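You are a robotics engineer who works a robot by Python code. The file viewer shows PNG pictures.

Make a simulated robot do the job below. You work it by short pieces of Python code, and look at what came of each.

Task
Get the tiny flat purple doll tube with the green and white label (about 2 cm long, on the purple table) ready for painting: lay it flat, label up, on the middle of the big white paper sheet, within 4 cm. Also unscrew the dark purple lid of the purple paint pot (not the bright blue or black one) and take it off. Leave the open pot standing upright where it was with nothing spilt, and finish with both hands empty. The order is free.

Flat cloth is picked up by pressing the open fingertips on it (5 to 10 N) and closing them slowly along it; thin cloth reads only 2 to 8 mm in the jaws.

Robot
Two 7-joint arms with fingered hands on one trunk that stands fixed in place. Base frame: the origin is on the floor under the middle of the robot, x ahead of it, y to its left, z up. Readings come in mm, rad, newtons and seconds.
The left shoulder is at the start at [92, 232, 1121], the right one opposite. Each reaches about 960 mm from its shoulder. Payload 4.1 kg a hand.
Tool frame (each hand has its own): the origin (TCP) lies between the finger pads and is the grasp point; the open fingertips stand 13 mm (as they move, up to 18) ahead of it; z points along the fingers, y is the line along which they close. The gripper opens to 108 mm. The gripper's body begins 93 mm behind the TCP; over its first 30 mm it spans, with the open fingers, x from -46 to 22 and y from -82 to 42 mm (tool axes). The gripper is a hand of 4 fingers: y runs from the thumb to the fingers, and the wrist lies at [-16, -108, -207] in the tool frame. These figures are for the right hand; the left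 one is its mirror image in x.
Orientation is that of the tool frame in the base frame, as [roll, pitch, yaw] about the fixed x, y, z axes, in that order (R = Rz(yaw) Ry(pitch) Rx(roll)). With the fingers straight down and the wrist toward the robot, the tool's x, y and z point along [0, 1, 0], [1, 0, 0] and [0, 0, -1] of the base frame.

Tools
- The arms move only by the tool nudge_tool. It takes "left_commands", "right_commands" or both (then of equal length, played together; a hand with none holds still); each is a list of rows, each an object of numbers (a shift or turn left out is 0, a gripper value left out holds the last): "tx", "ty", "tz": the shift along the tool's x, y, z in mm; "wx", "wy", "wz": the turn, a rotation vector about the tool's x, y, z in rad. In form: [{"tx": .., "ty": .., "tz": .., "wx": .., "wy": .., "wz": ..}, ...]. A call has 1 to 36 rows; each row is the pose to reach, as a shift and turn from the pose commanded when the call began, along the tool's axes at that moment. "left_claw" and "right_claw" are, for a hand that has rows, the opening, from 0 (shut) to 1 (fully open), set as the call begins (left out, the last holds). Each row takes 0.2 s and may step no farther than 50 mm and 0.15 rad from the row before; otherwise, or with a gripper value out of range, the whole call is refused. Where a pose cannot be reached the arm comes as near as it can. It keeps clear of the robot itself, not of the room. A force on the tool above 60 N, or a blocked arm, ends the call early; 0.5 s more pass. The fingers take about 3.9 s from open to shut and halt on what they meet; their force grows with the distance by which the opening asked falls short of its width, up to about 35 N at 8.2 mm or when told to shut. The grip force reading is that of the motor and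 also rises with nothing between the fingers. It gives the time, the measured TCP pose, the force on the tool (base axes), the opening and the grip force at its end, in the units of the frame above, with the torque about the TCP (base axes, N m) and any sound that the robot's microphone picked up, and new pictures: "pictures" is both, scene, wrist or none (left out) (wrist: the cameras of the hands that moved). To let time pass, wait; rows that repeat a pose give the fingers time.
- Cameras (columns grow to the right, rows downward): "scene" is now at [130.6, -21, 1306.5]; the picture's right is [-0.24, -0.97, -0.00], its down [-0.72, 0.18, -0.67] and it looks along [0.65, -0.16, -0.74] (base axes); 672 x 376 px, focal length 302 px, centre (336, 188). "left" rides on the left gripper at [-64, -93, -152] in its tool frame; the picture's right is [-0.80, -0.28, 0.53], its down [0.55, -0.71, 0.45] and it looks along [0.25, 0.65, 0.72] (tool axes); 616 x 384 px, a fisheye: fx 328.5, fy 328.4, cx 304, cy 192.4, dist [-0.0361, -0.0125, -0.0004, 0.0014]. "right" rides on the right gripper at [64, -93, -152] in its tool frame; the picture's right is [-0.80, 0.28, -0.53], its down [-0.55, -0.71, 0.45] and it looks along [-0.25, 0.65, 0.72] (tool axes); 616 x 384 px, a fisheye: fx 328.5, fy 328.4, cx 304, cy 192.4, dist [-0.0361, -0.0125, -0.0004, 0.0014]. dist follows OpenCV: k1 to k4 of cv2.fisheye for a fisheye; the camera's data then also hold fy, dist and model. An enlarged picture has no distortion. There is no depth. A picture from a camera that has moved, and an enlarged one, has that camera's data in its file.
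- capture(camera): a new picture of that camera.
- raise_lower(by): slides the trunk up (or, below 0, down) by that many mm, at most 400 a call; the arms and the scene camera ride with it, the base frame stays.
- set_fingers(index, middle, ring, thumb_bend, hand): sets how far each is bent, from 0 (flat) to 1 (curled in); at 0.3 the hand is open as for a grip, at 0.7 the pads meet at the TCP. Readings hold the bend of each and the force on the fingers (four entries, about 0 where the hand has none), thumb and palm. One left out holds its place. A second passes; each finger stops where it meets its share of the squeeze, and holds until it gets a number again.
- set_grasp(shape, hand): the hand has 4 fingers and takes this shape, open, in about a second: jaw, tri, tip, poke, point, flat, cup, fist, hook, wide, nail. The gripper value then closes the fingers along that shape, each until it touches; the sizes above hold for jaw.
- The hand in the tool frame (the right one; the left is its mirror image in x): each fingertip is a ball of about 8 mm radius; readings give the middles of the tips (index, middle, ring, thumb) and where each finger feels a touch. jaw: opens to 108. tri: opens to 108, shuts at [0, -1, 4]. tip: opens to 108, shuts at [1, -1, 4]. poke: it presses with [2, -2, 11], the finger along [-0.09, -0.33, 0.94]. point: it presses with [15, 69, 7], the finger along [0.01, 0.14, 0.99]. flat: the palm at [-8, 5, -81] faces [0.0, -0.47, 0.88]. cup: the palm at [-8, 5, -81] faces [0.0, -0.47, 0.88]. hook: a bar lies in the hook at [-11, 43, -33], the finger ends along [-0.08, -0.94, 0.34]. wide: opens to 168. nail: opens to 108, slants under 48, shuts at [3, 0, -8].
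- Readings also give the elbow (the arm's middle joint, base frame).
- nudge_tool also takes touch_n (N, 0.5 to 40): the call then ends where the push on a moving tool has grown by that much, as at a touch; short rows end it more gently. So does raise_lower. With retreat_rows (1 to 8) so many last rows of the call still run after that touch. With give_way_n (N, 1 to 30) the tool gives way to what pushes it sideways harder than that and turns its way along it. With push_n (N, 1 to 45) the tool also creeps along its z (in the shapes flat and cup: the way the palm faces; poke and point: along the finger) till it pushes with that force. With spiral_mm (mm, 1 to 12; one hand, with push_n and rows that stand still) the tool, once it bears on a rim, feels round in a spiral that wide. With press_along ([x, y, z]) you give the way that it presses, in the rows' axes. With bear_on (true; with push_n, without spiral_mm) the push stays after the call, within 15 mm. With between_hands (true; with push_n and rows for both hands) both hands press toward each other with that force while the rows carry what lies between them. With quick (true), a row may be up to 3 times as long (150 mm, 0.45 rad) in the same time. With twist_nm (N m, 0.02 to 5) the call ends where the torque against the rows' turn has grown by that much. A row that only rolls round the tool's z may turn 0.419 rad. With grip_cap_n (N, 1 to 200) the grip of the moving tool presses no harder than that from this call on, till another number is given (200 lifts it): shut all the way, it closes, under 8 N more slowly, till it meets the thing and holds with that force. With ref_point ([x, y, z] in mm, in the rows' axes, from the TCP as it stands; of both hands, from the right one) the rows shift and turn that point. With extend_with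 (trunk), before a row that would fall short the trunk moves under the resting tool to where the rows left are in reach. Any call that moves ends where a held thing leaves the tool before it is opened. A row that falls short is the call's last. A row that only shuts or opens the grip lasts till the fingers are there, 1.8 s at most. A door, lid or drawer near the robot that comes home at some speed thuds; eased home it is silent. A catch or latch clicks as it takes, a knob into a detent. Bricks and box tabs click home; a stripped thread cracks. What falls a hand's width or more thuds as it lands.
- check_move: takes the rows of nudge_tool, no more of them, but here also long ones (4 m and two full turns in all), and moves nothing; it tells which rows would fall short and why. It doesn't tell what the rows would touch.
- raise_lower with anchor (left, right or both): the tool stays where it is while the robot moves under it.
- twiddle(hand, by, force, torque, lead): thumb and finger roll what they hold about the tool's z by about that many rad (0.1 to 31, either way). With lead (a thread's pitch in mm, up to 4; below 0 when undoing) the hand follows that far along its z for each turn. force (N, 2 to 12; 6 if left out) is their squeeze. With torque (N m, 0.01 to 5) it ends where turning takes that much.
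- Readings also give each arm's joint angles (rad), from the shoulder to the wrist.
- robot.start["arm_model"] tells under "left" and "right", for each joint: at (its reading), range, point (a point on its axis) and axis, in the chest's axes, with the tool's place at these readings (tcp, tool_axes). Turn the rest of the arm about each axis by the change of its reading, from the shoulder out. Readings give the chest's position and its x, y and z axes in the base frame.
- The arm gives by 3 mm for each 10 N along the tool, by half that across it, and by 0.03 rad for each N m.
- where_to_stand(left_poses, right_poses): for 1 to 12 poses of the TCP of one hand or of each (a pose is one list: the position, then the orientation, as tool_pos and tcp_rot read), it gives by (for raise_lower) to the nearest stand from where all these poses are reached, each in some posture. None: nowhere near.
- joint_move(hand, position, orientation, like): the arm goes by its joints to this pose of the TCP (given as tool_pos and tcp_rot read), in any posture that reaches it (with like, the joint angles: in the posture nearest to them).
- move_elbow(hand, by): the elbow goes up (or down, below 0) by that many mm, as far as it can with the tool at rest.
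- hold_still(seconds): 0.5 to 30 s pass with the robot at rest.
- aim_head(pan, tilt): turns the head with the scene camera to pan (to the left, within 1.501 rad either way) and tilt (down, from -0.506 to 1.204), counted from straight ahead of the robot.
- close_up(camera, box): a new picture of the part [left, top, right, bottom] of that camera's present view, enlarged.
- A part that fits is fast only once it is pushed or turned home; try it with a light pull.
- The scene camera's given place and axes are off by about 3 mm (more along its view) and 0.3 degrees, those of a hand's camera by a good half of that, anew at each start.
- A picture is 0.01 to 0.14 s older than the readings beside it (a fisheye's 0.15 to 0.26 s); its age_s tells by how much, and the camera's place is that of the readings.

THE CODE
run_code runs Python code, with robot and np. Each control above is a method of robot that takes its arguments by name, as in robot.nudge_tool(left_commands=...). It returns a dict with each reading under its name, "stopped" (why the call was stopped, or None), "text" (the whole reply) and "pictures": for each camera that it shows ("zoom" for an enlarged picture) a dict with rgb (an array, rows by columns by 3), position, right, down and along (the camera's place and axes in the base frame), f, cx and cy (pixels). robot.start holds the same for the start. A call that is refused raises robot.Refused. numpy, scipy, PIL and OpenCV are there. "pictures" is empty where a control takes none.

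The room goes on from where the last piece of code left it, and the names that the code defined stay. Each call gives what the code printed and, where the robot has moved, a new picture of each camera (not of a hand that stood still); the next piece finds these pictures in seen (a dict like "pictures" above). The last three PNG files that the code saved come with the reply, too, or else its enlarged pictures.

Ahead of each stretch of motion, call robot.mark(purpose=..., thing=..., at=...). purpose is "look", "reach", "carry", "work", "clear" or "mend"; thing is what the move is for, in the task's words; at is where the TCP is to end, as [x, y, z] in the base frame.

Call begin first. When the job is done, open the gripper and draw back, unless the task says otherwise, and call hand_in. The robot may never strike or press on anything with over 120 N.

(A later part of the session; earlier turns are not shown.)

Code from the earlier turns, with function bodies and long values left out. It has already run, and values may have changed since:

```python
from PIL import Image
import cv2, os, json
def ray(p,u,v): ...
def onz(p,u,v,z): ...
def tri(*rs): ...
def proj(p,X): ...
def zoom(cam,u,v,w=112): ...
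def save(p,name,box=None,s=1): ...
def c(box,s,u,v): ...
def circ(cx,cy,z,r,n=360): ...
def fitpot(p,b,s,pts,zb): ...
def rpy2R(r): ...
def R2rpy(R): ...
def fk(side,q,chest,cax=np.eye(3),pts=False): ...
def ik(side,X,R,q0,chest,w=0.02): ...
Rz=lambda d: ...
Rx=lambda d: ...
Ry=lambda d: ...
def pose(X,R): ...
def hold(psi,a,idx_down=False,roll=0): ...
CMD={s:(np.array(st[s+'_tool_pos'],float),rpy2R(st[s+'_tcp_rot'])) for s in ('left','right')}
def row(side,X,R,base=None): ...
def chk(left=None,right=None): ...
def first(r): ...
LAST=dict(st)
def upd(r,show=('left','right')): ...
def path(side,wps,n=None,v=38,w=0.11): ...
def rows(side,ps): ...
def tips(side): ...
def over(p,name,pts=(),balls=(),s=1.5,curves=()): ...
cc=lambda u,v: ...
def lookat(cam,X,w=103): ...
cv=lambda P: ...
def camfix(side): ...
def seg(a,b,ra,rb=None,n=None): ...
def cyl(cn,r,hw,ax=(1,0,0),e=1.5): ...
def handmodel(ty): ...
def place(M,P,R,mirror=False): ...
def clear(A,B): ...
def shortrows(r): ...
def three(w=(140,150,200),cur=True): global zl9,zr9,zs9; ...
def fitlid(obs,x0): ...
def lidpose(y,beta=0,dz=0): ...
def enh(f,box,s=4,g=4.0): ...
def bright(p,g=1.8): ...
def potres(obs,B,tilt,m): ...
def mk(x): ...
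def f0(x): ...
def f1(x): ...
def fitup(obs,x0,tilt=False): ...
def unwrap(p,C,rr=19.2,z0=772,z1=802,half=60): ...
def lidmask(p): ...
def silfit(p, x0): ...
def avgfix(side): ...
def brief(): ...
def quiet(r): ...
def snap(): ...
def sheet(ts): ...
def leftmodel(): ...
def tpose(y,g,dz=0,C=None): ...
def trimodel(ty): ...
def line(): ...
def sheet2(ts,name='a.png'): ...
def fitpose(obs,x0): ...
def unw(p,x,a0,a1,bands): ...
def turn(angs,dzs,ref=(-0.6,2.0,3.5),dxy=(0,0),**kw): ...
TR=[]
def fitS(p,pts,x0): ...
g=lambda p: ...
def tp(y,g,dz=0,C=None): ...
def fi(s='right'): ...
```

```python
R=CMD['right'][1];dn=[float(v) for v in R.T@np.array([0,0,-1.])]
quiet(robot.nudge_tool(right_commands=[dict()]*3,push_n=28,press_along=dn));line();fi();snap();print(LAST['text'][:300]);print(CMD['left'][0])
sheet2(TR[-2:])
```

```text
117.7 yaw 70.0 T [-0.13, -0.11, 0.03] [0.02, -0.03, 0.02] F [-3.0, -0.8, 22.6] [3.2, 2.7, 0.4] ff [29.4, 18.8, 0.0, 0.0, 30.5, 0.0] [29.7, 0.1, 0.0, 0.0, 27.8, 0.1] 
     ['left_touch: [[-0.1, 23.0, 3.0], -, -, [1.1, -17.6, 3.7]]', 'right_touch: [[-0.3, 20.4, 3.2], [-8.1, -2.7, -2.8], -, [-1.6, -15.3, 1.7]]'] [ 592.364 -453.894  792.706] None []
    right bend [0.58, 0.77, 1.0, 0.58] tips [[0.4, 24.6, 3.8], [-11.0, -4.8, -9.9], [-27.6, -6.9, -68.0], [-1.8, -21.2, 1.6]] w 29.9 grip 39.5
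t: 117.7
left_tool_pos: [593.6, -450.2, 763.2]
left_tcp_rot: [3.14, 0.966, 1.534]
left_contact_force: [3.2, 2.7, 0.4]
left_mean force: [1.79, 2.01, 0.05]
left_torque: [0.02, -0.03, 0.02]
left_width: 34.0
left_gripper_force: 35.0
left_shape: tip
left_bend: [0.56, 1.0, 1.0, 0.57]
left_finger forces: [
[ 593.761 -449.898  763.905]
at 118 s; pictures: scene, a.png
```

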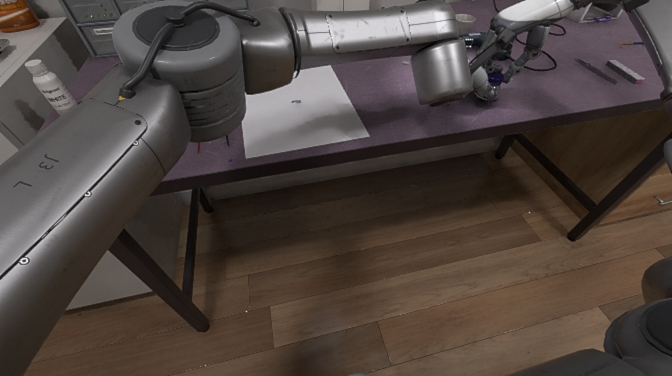

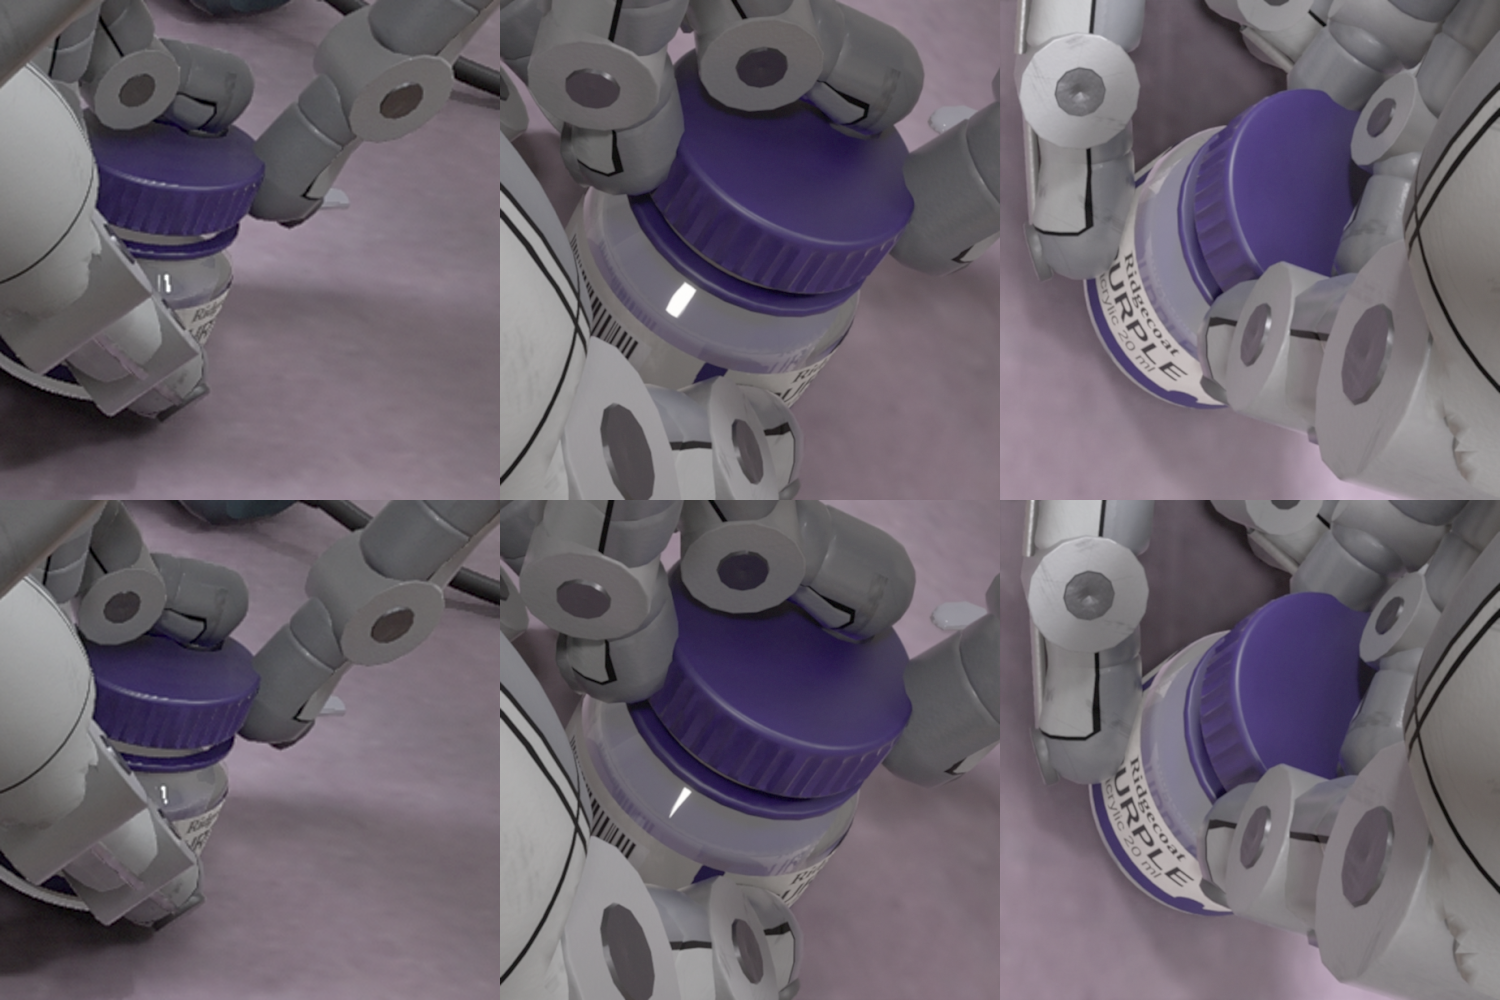

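```python
turn([0.07,0.16,0.25],[0,0,0],ref=(-0.8,2.0,2.0),push_n=32,press_along=dn);fi();fi('left')
sheet2(TR[-2:])
```

```text
118.8 yaw 83.4 T [-0.14, -0.21, -0.48] [-0.01, -0.01, 0.36] F [-3.9, -6.2, 30.8] [3.0, 2.0, -0.4] ff [26.9, 22.7, 0.0, 0.1, 36.9, 0.0] [29.5, 0.1, 0.0, 0.0, 27.3, 0.0] 
     ['left_touch: [[0.4, 22.4, 3.1], -, -, [0.9, -17.9, 3.1]]', 'right_touch: [[-1.1, 20.8, 3.5], [-10.5, -1.3, -3.5], -, [-1.9, -16.2, 2.3]]'] [ 591.899 -454.48   791.476] None []
    right bend [0.57, 0.77, 1.0, 0.58] tips [[-0.1, 25.7, 3.9], [-11.5, -3.8, -11.0], [-27.6, -6.9, -68.0], [-1.1, -20.3, 1.1]] w 30.0 grip 43.1
    left bend [0.56, 1.0, 1.0, 0.57] tips [[0.1, 27.2, 3.6], [9.4, -2.1, -63.1], [26.9, -4.4, -70.9], [0.9, -22.2, 1.3]] w 34.0 grip 34.7
at 119 s; pictures: scene, right, a.png
```

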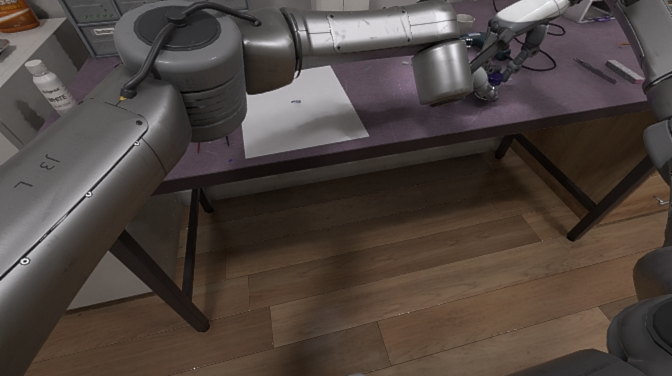

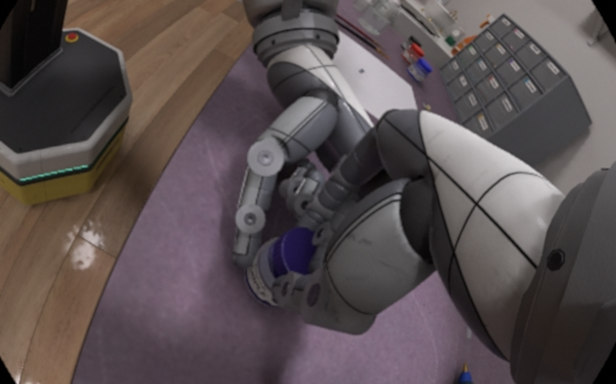

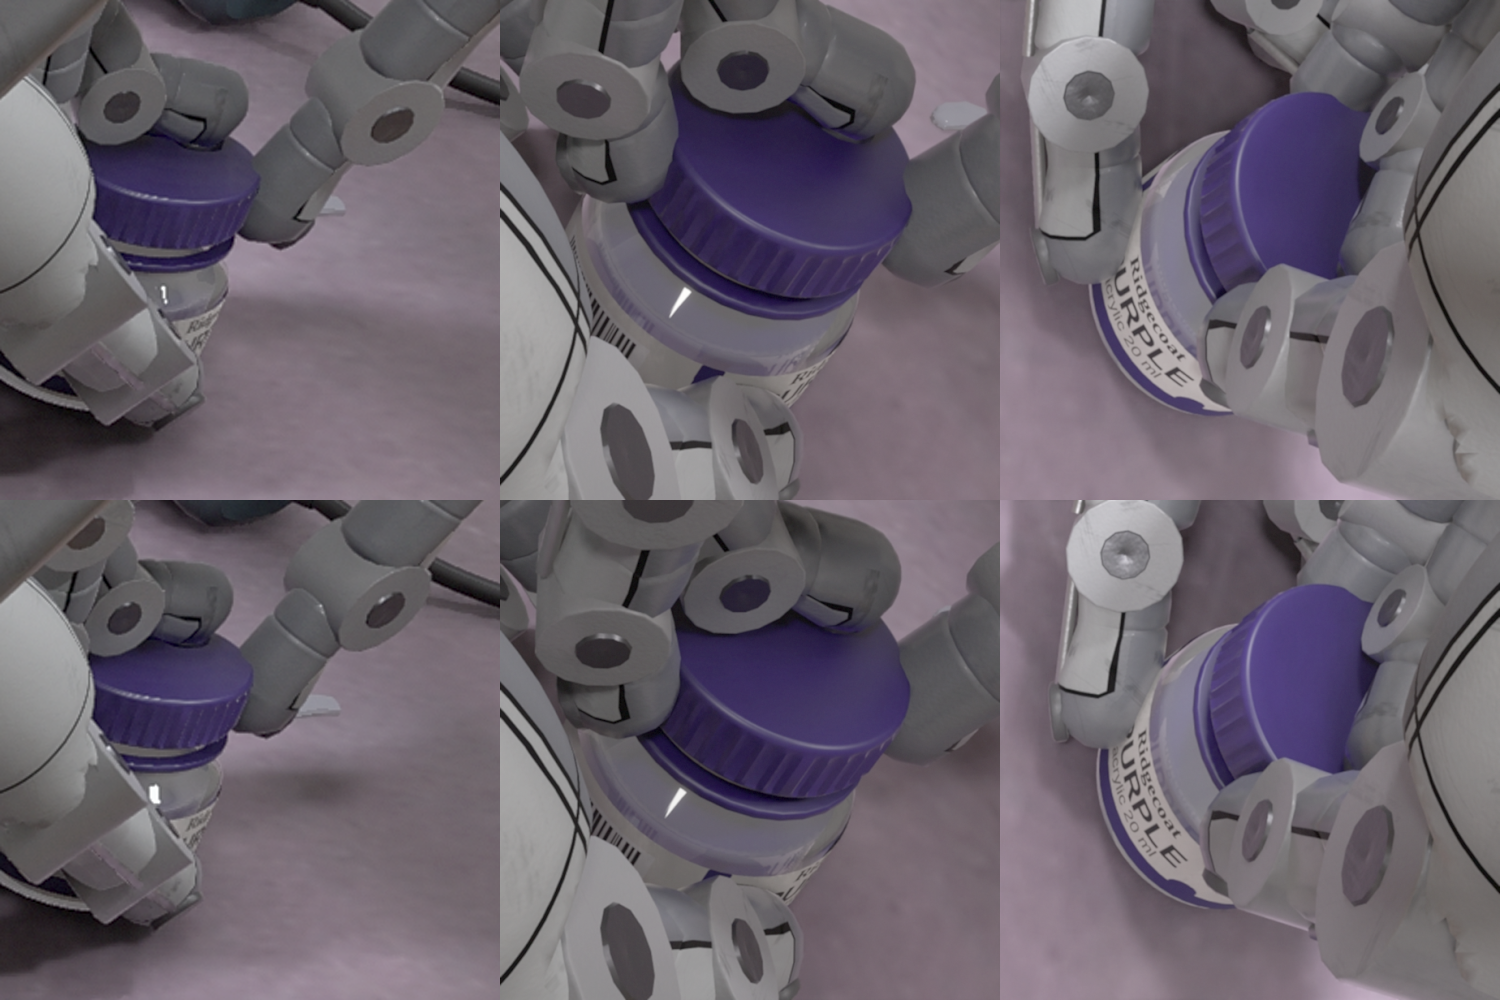

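```python
def big(ts,key,box,s=3,name='a.png'):
    Image.fromarray(np.vstack([cv2.resize(bright(t[key],2.0)['rgb'][box[1]:box[3],box[0]:box[2]],None,fx=s,fy=s,interpolation=cv2.INTER_CUBIC) for t in ts])).save(name)
big(TR[-2:],'zl',(80,250,520,510),3,'a.png');big(TR[-2:],'zr',(90,100,400,520),2,'b.png');big(TR[-2:],'zs',(240,110,380,270),5,'c.png')
```

```text
at 119 s; pictures: a.png, b.png, c.png
```

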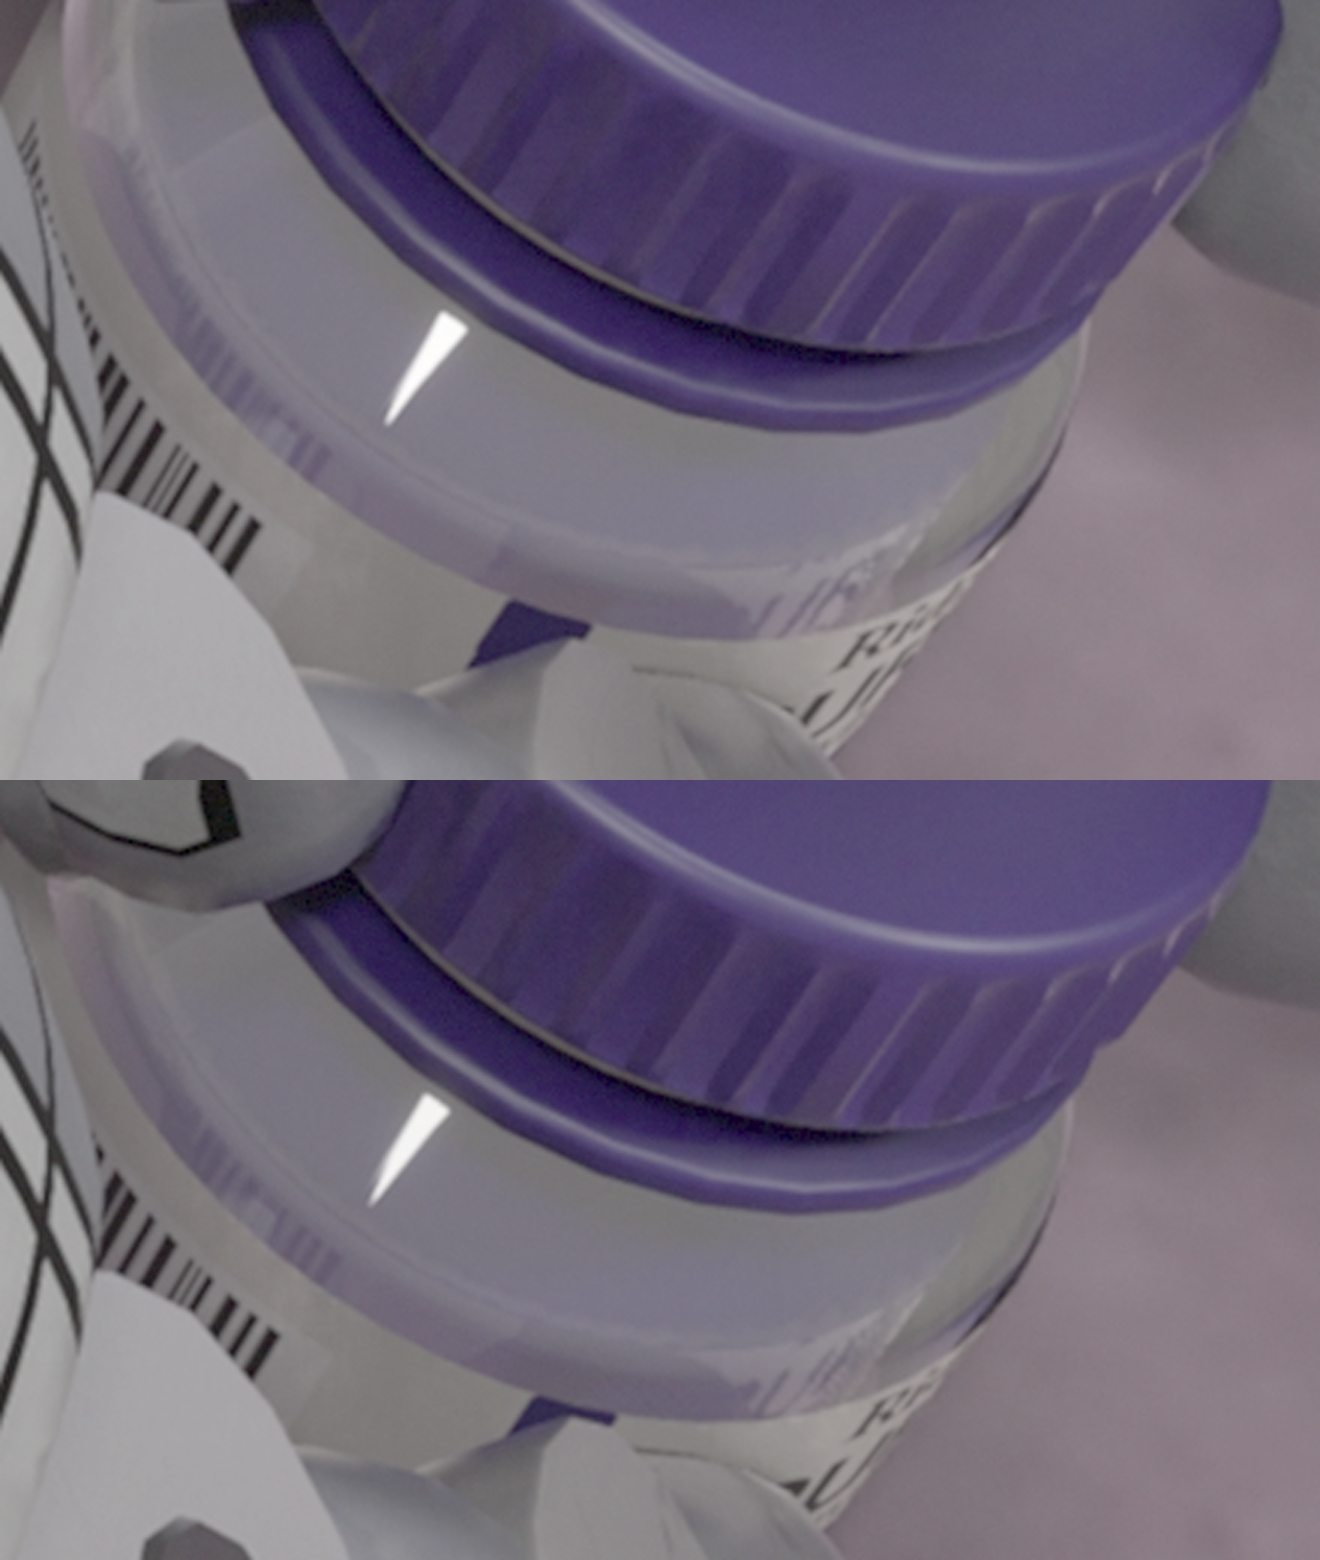

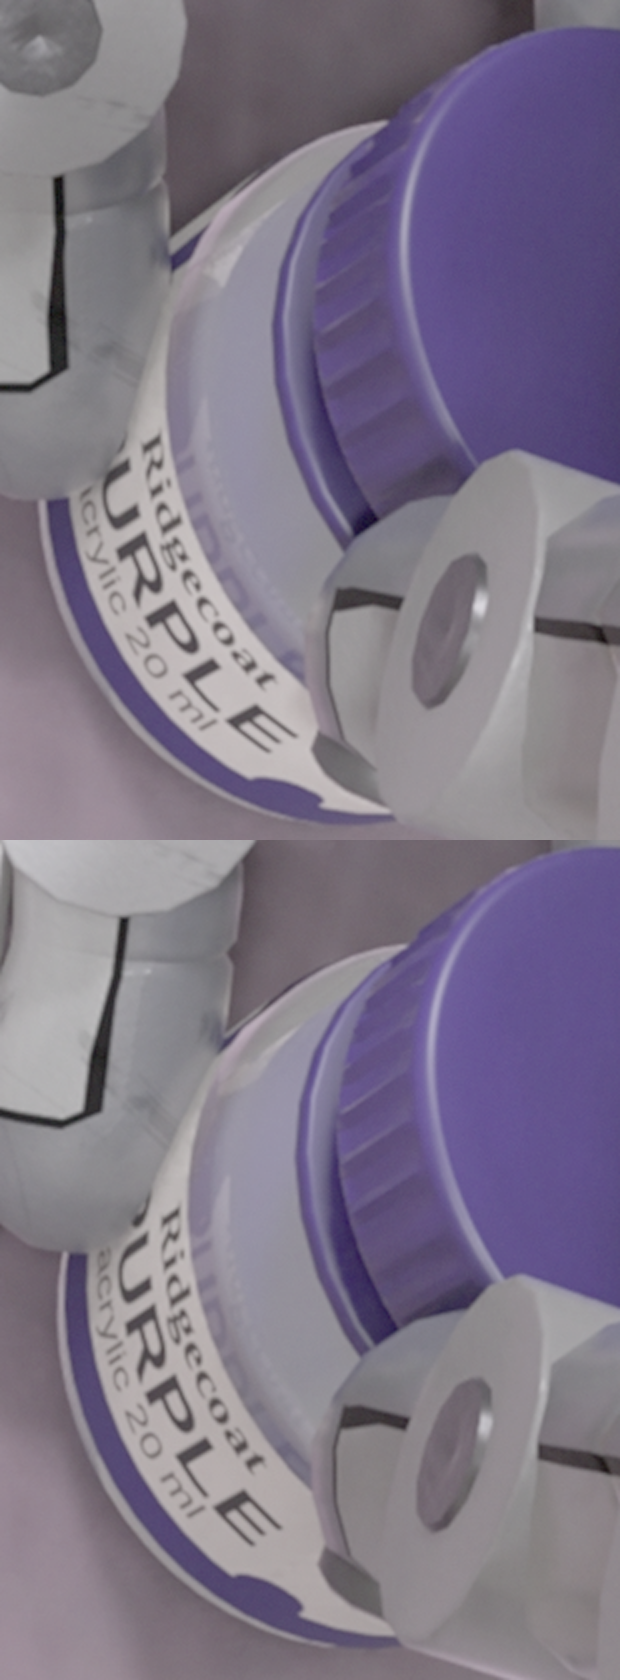

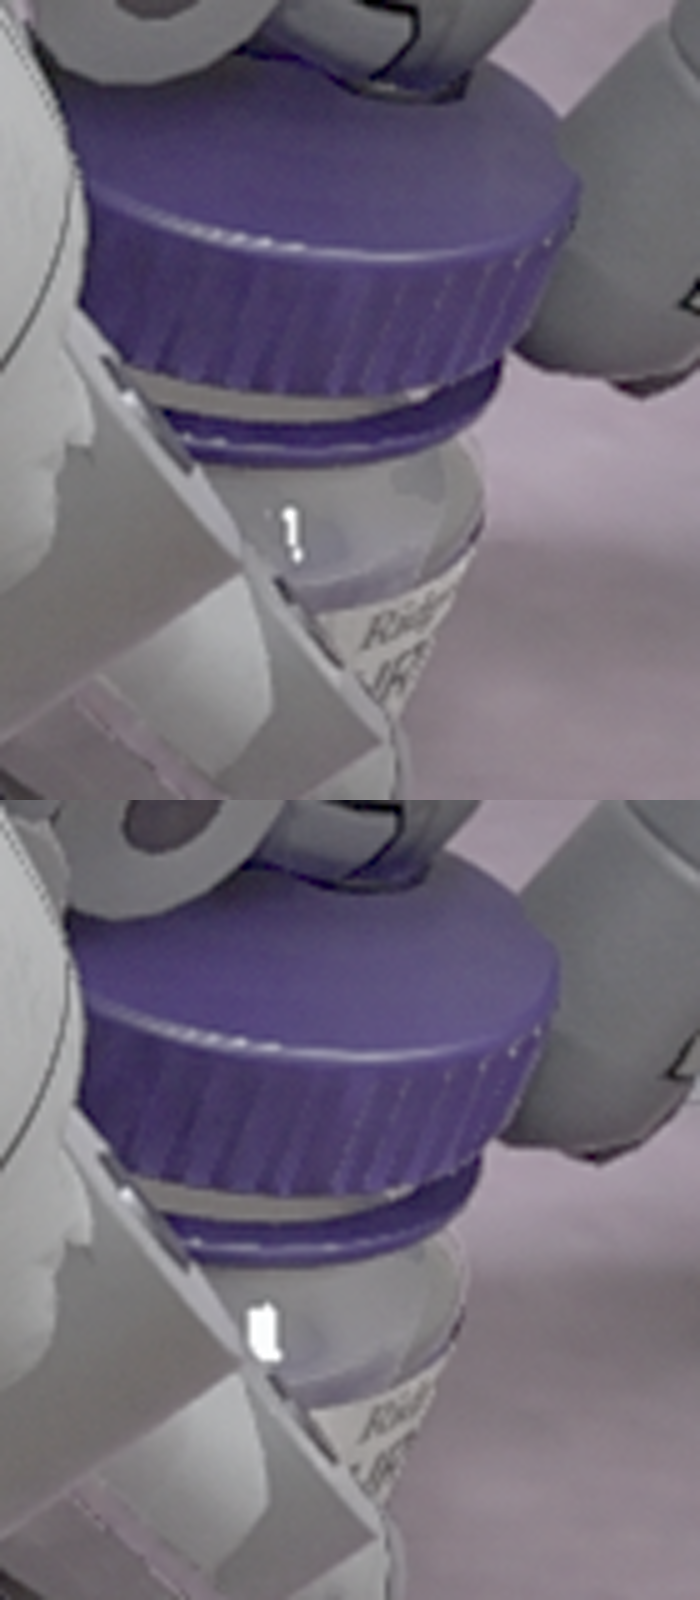

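```python
turn([0.1,0.2],[0,0],ref=(-0.8,2.7,2.0),push_n=32,press_along=dn);fi();fi('left')
sheet2(TR[-2:]);big(TR[-2:],'zl',(80,250,520,510),3,'b.png')
```

```text
119.7 yaw 94.7 T [-0.07, -0.23, -0.43] [0.0, -0.02, 0.38] F [-3.9, -5.7, 32.6] [2.3, 0.9, -0.2] ff [26.8, 24.0, 0.0, 0.0, 34.4, 0.1] [29.4, 0.0, 0.1, 0.1, 27.2, 0.1] 
     ['left_touch: [[0.7, 22.6, 3.7], -, -, [0.8, -18.5, 3.0]]', 'right_touch: [[-0.4, 21.3, 4.4], [-7.2, -1.4, -3.7], -, [-0.9, -15.2, 2.2]]'] [ 592.615 -455.55   790.64 ] None []
    right bend [0.57, 0.77, 1.0, 0.58] tips [[-0.9, 25.6, 4.6], [-11.6, -4.0, -12.6], [-27.6, -6.9, -68.0], [-1.1, -20.3, 1.1]] w 30.5 grip 42.2
    left bend [0.56, 1.0, 1.0, 0.57] tips [[0.6, 27.7, 2.9], [9.4, -2.1, -63.1], [26.9, -4.4, -70.9], [0.9, -22.2, 1.3]] w 34.0 grip 35.0
at 120 s; pictures: scene, right, a.png, b.png
```

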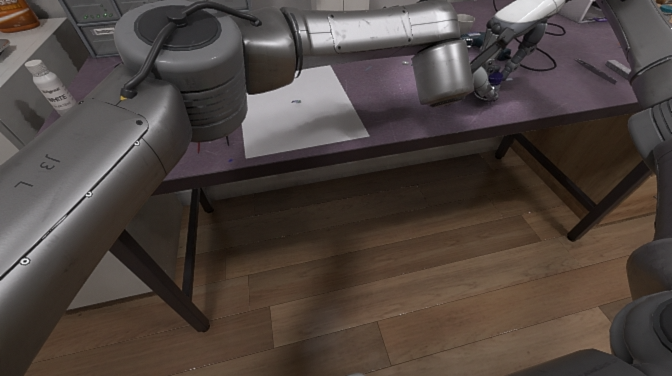

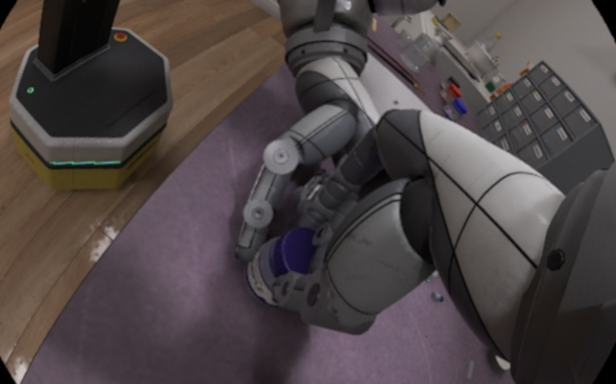

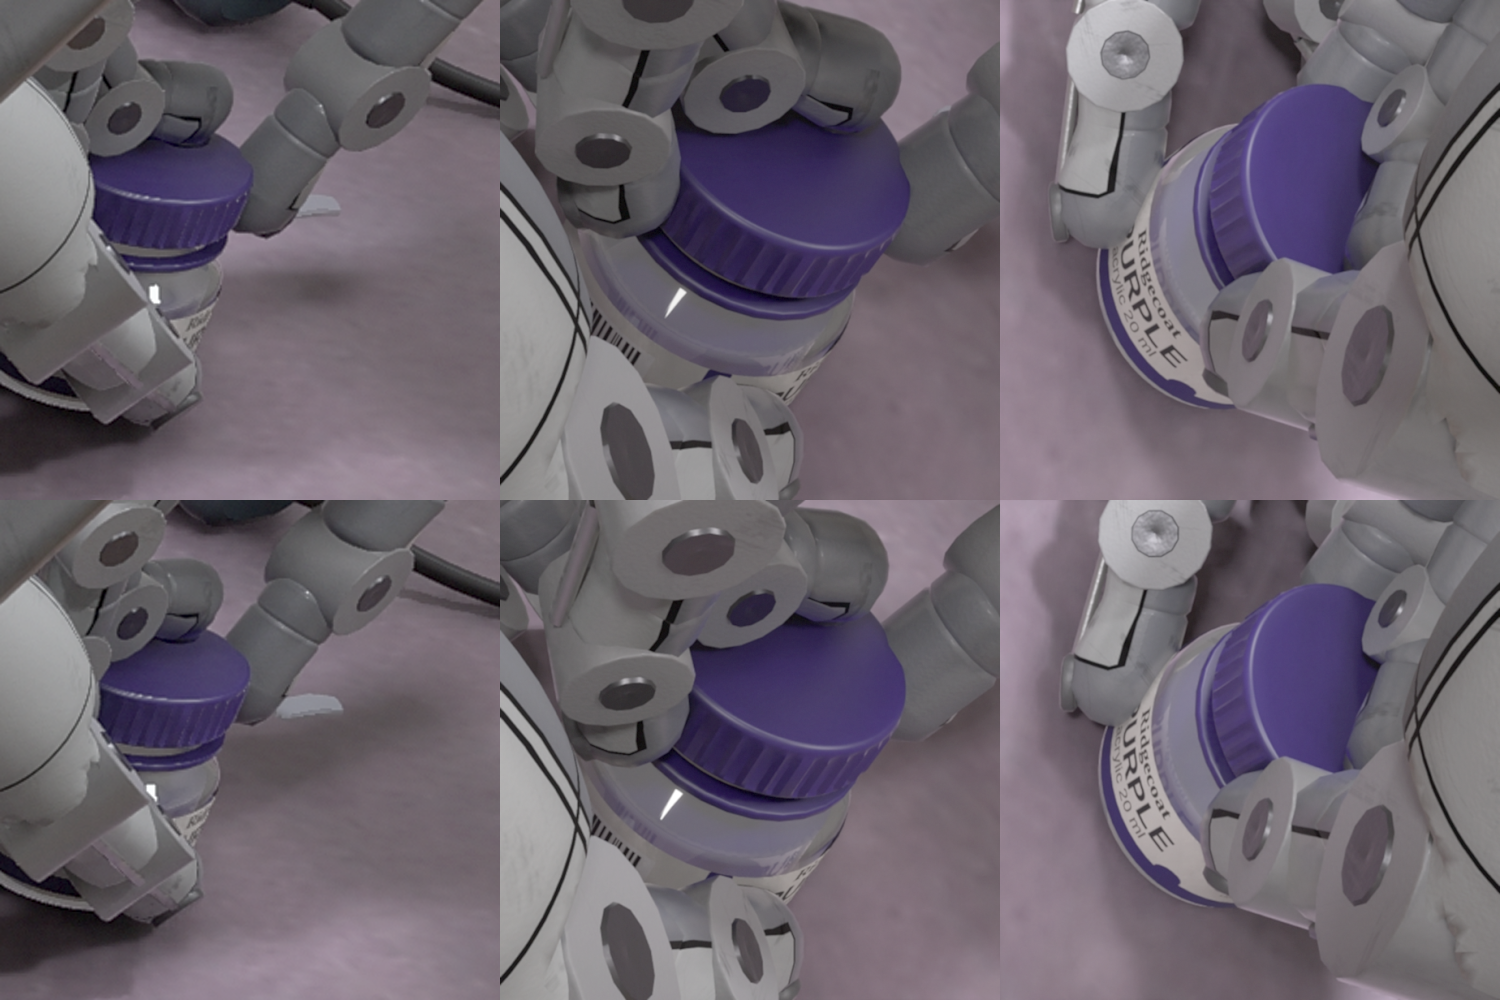

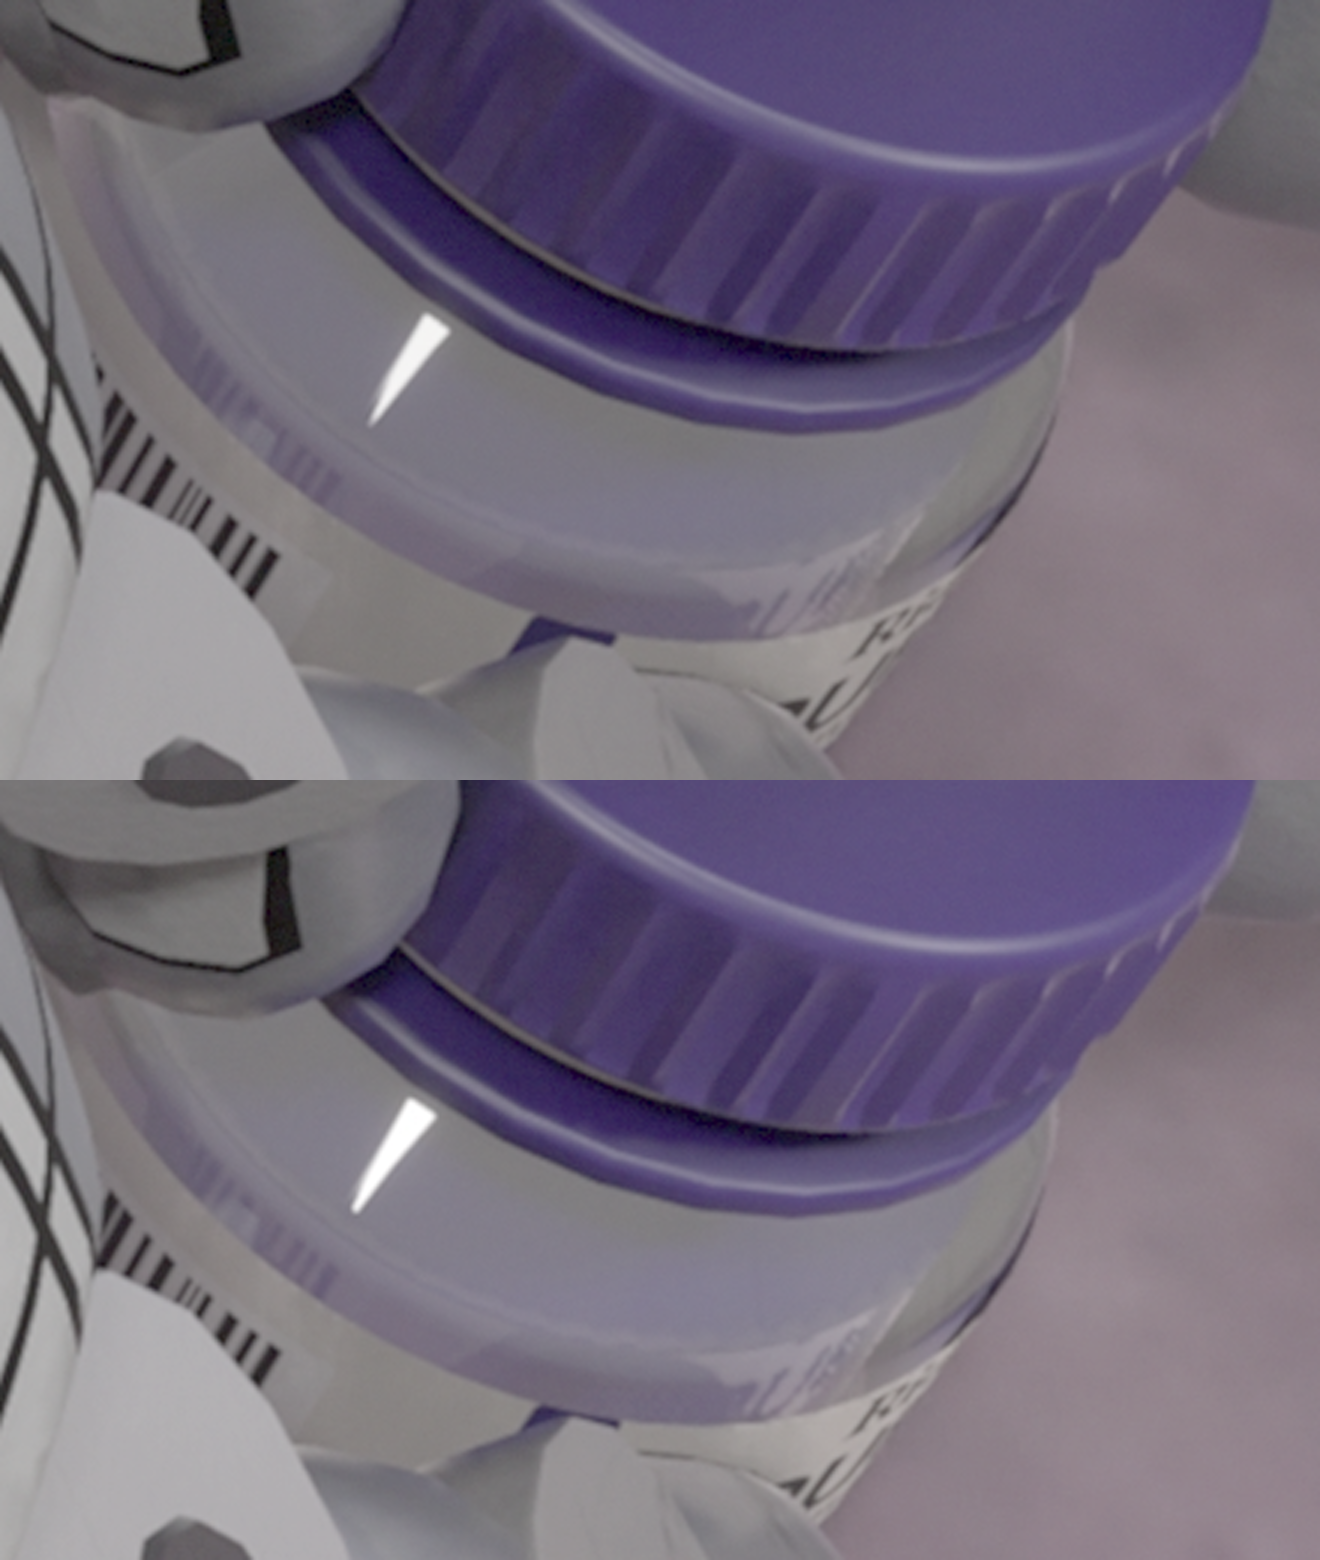

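```python
turn([0.12,0.245],[0,0],ref=(-0.8,2.7,2.0),push_n=26,press_along=dn);fi();fi('left')
sheet2(TR[-2:]);big(TR[-2:],'zl',(80,250,520,510),3,'b.png');big(TR[-3:],'zr',(200,100,400,380),2,'c.png')
```

```text
120.6 yaw 109.1 T [-0.07, -0.2, -0.48] [-0.01, -0.07, 0.42] F [-6.1, -5.4, 26.1] [4.0, 4.7, 0.4] ff [25.7, 25.1, 0.1, 0.1, 36.8, 0.0] [29.8, 0.1, 0.0, 0.0, 26.0, 0.1] 
     ['left_touch: [[1.2, 22.4, 3.3], -, -, [0.9, -17.2, 1.8]]', 'right_touch: [[-1.1, 21.8, 3.4], [-9.2, -1.5, -3.7], -, [-1.3, -14.0, 1.4]]'] [ 593.037 -455.31   790.95 ] None []
    right bend [0.57, 0.77, 1.0, 0.58] tips [[0.0, 24.9, 4.3], [-11.6, -4.0, -12.6], [-27.6, -6.9, -68.0], [0.7, -19.6, 1.0]] w 28.6 grip 43.8
    left bend [0.56, 1.0, 1.0, 0.57] tips [[0.6, 27.7, 2.9], [9.4, -2.1, -63.1], [26.9, -4.4, -70.9], [0.6, -21.9, 1.6]] w 34.7 grip 35.2
at 121 s; pictures: scene, right, a.png, b.png, c.png
```

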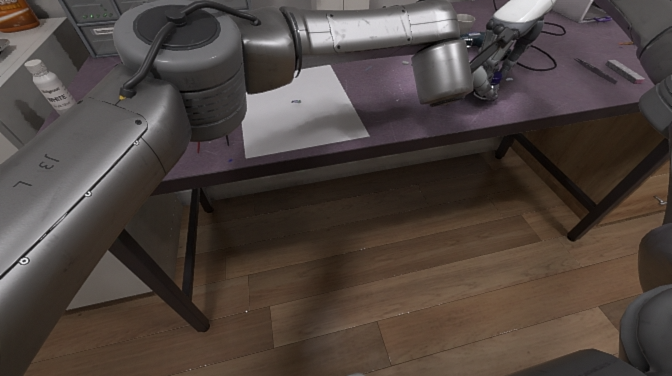

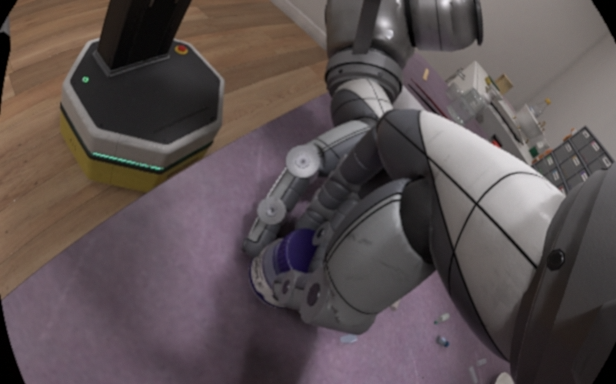

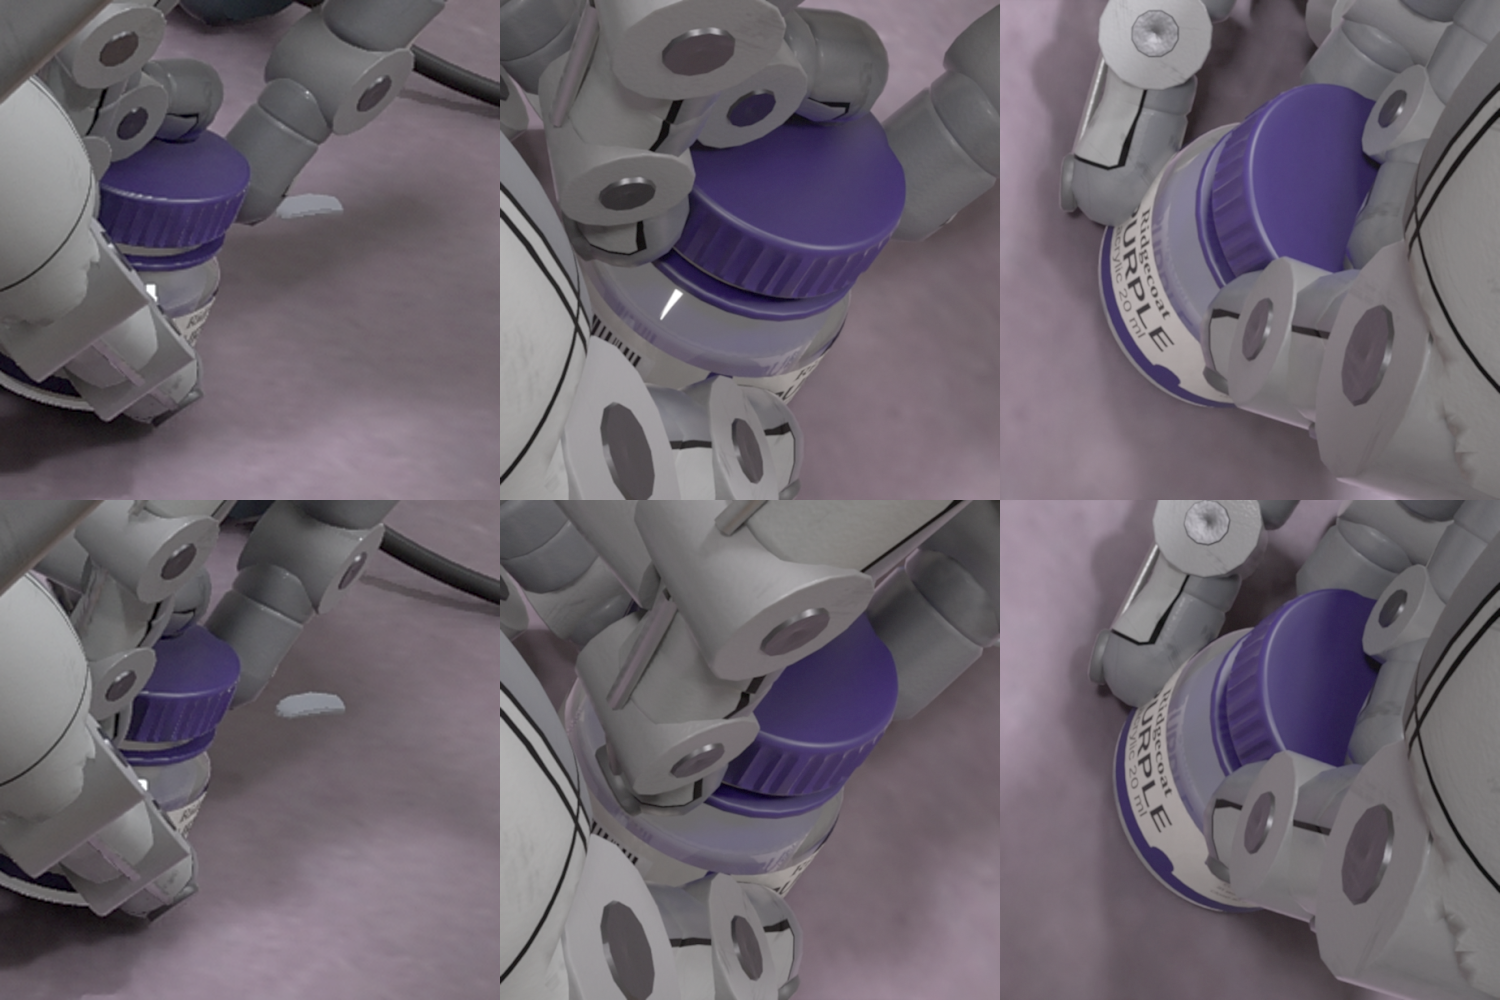

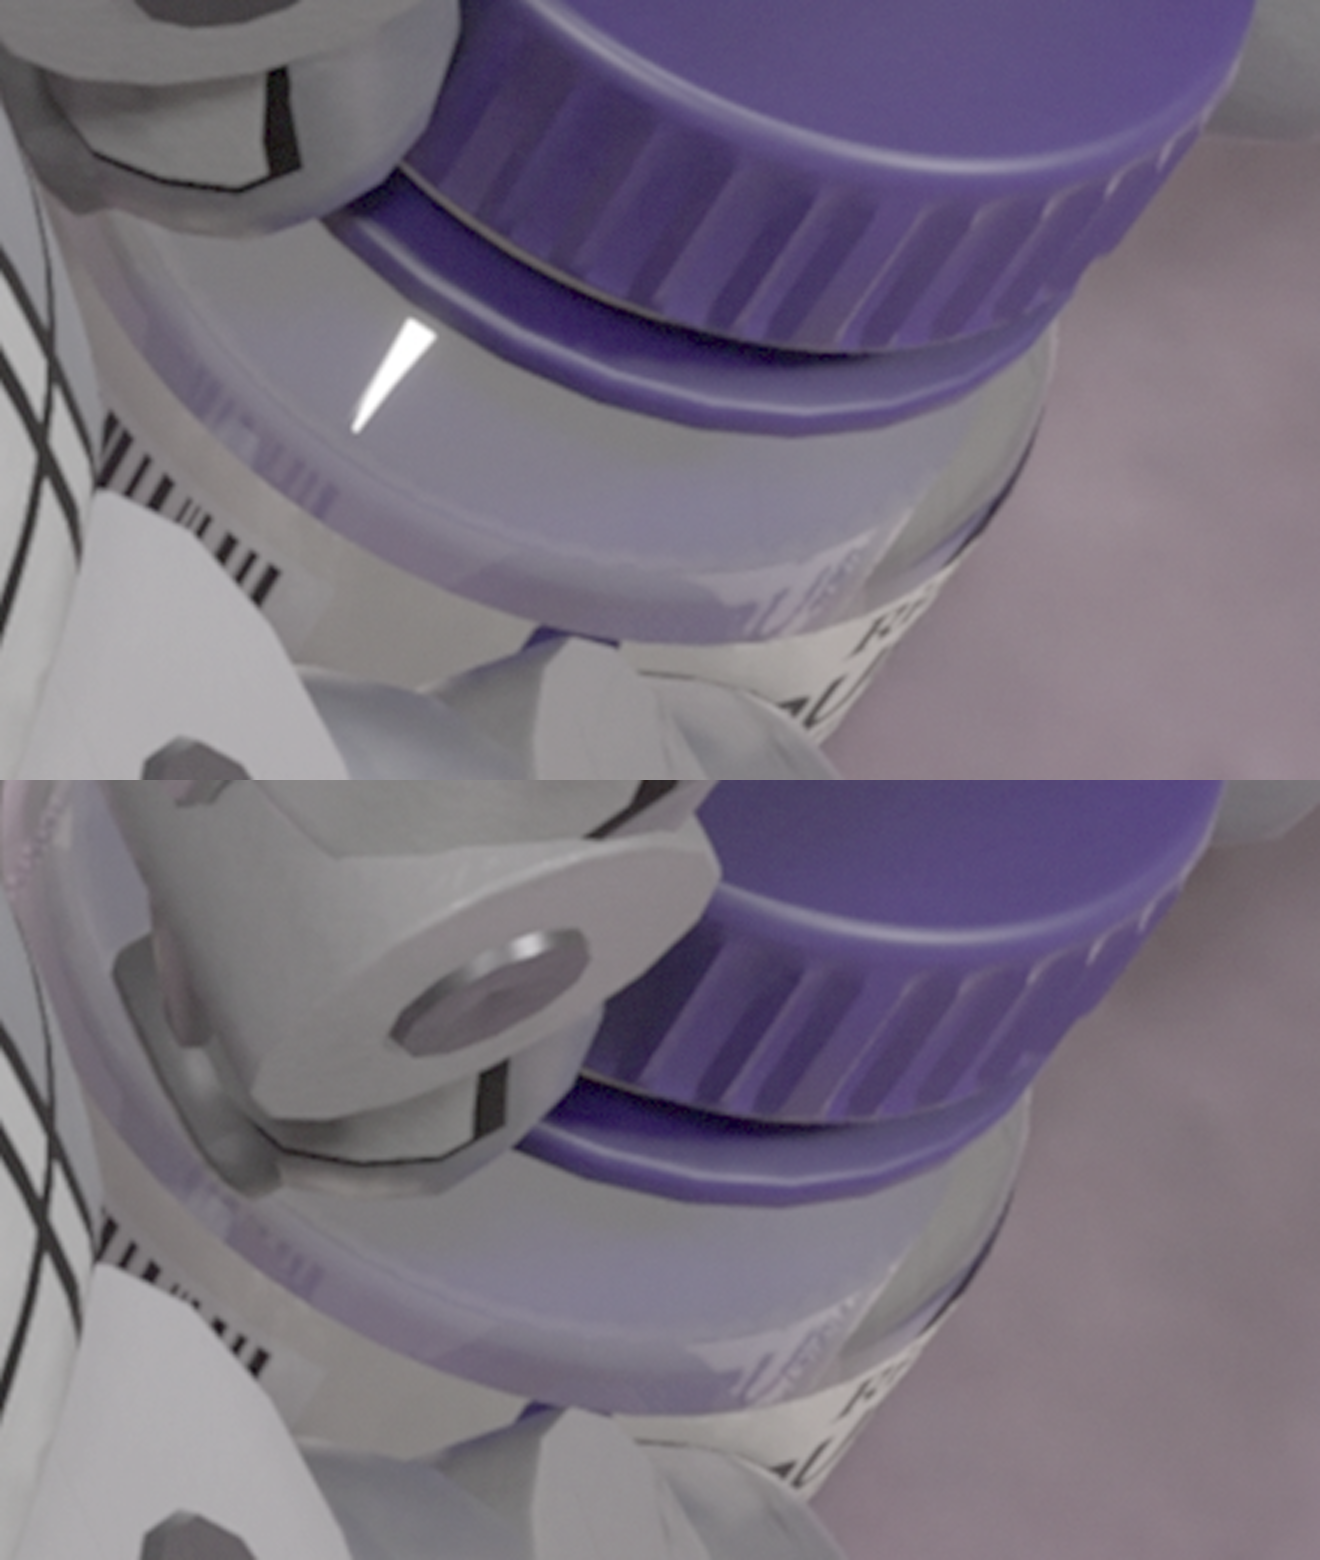

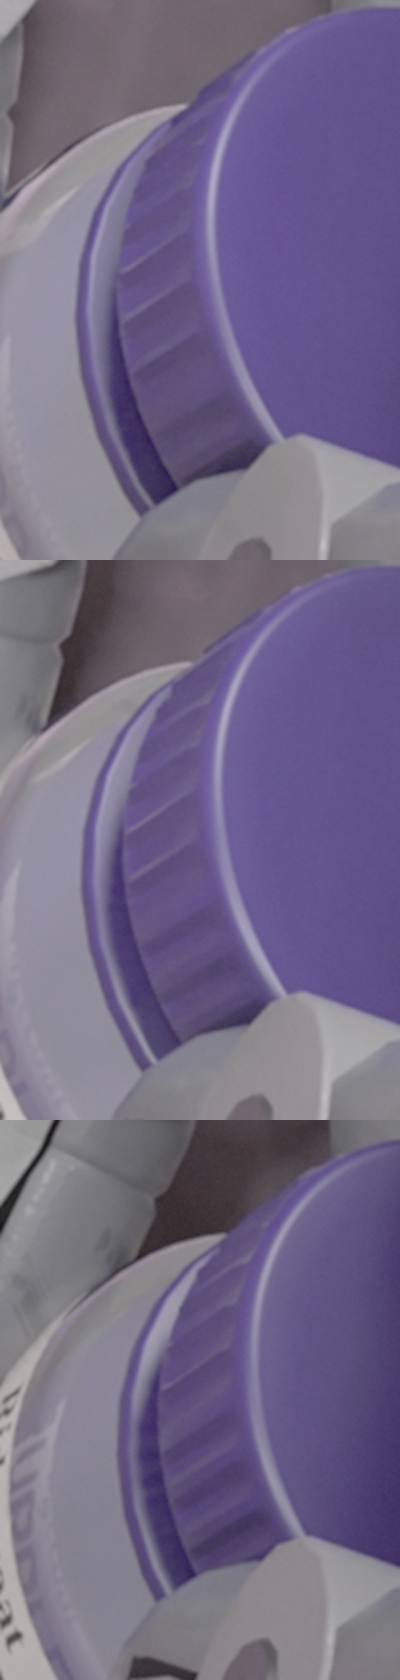

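```python
from scipy.ndimage import map_coordinates,gaussian_filter
def ringfit(p,x0):
    # fit the lower outer edge of the collar ring (purple against grey)
    im=p['rgb'].astype(float);m=gaussian_filter(im[...,1]/(im[...,2]+3),1.0);x=np.array(x0,float)
    o=np.array(p['position']);a0=np.arctan2(o[1]-x[1],o[0]-x[0]);A=a0+np.radians(np.arange(8,62,1.))
    return m
idx=[0,1,4,len(TR)-4,len(TR)-1]
Image.fromarray(np.vstack([cv2.resize(bright(TR[i]['zl'],2.0)['rgb'][300:490,130:480],None,fx=2,fy=2,interpolation=cv2.INTER_CUBIC) for i in idx[:4]])).save('a.png')
big([TR[0],TR[4]],'zl',(80,250,520,510),3,'b.png')
print([TR[i]['L']['t'] for i in idx])
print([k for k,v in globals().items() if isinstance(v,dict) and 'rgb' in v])
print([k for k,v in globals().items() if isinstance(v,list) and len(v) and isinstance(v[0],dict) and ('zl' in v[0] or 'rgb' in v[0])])
```

```text
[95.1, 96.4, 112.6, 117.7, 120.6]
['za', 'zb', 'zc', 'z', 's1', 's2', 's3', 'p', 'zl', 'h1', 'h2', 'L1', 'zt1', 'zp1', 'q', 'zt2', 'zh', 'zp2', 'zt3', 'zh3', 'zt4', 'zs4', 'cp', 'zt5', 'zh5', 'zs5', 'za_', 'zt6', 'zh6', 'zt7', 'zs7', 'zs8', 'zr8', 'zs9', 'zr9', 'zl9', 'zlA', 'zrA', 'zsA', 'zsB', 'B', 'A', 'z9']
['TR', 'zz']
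at 121 s; pictures: a.png, b.png
```

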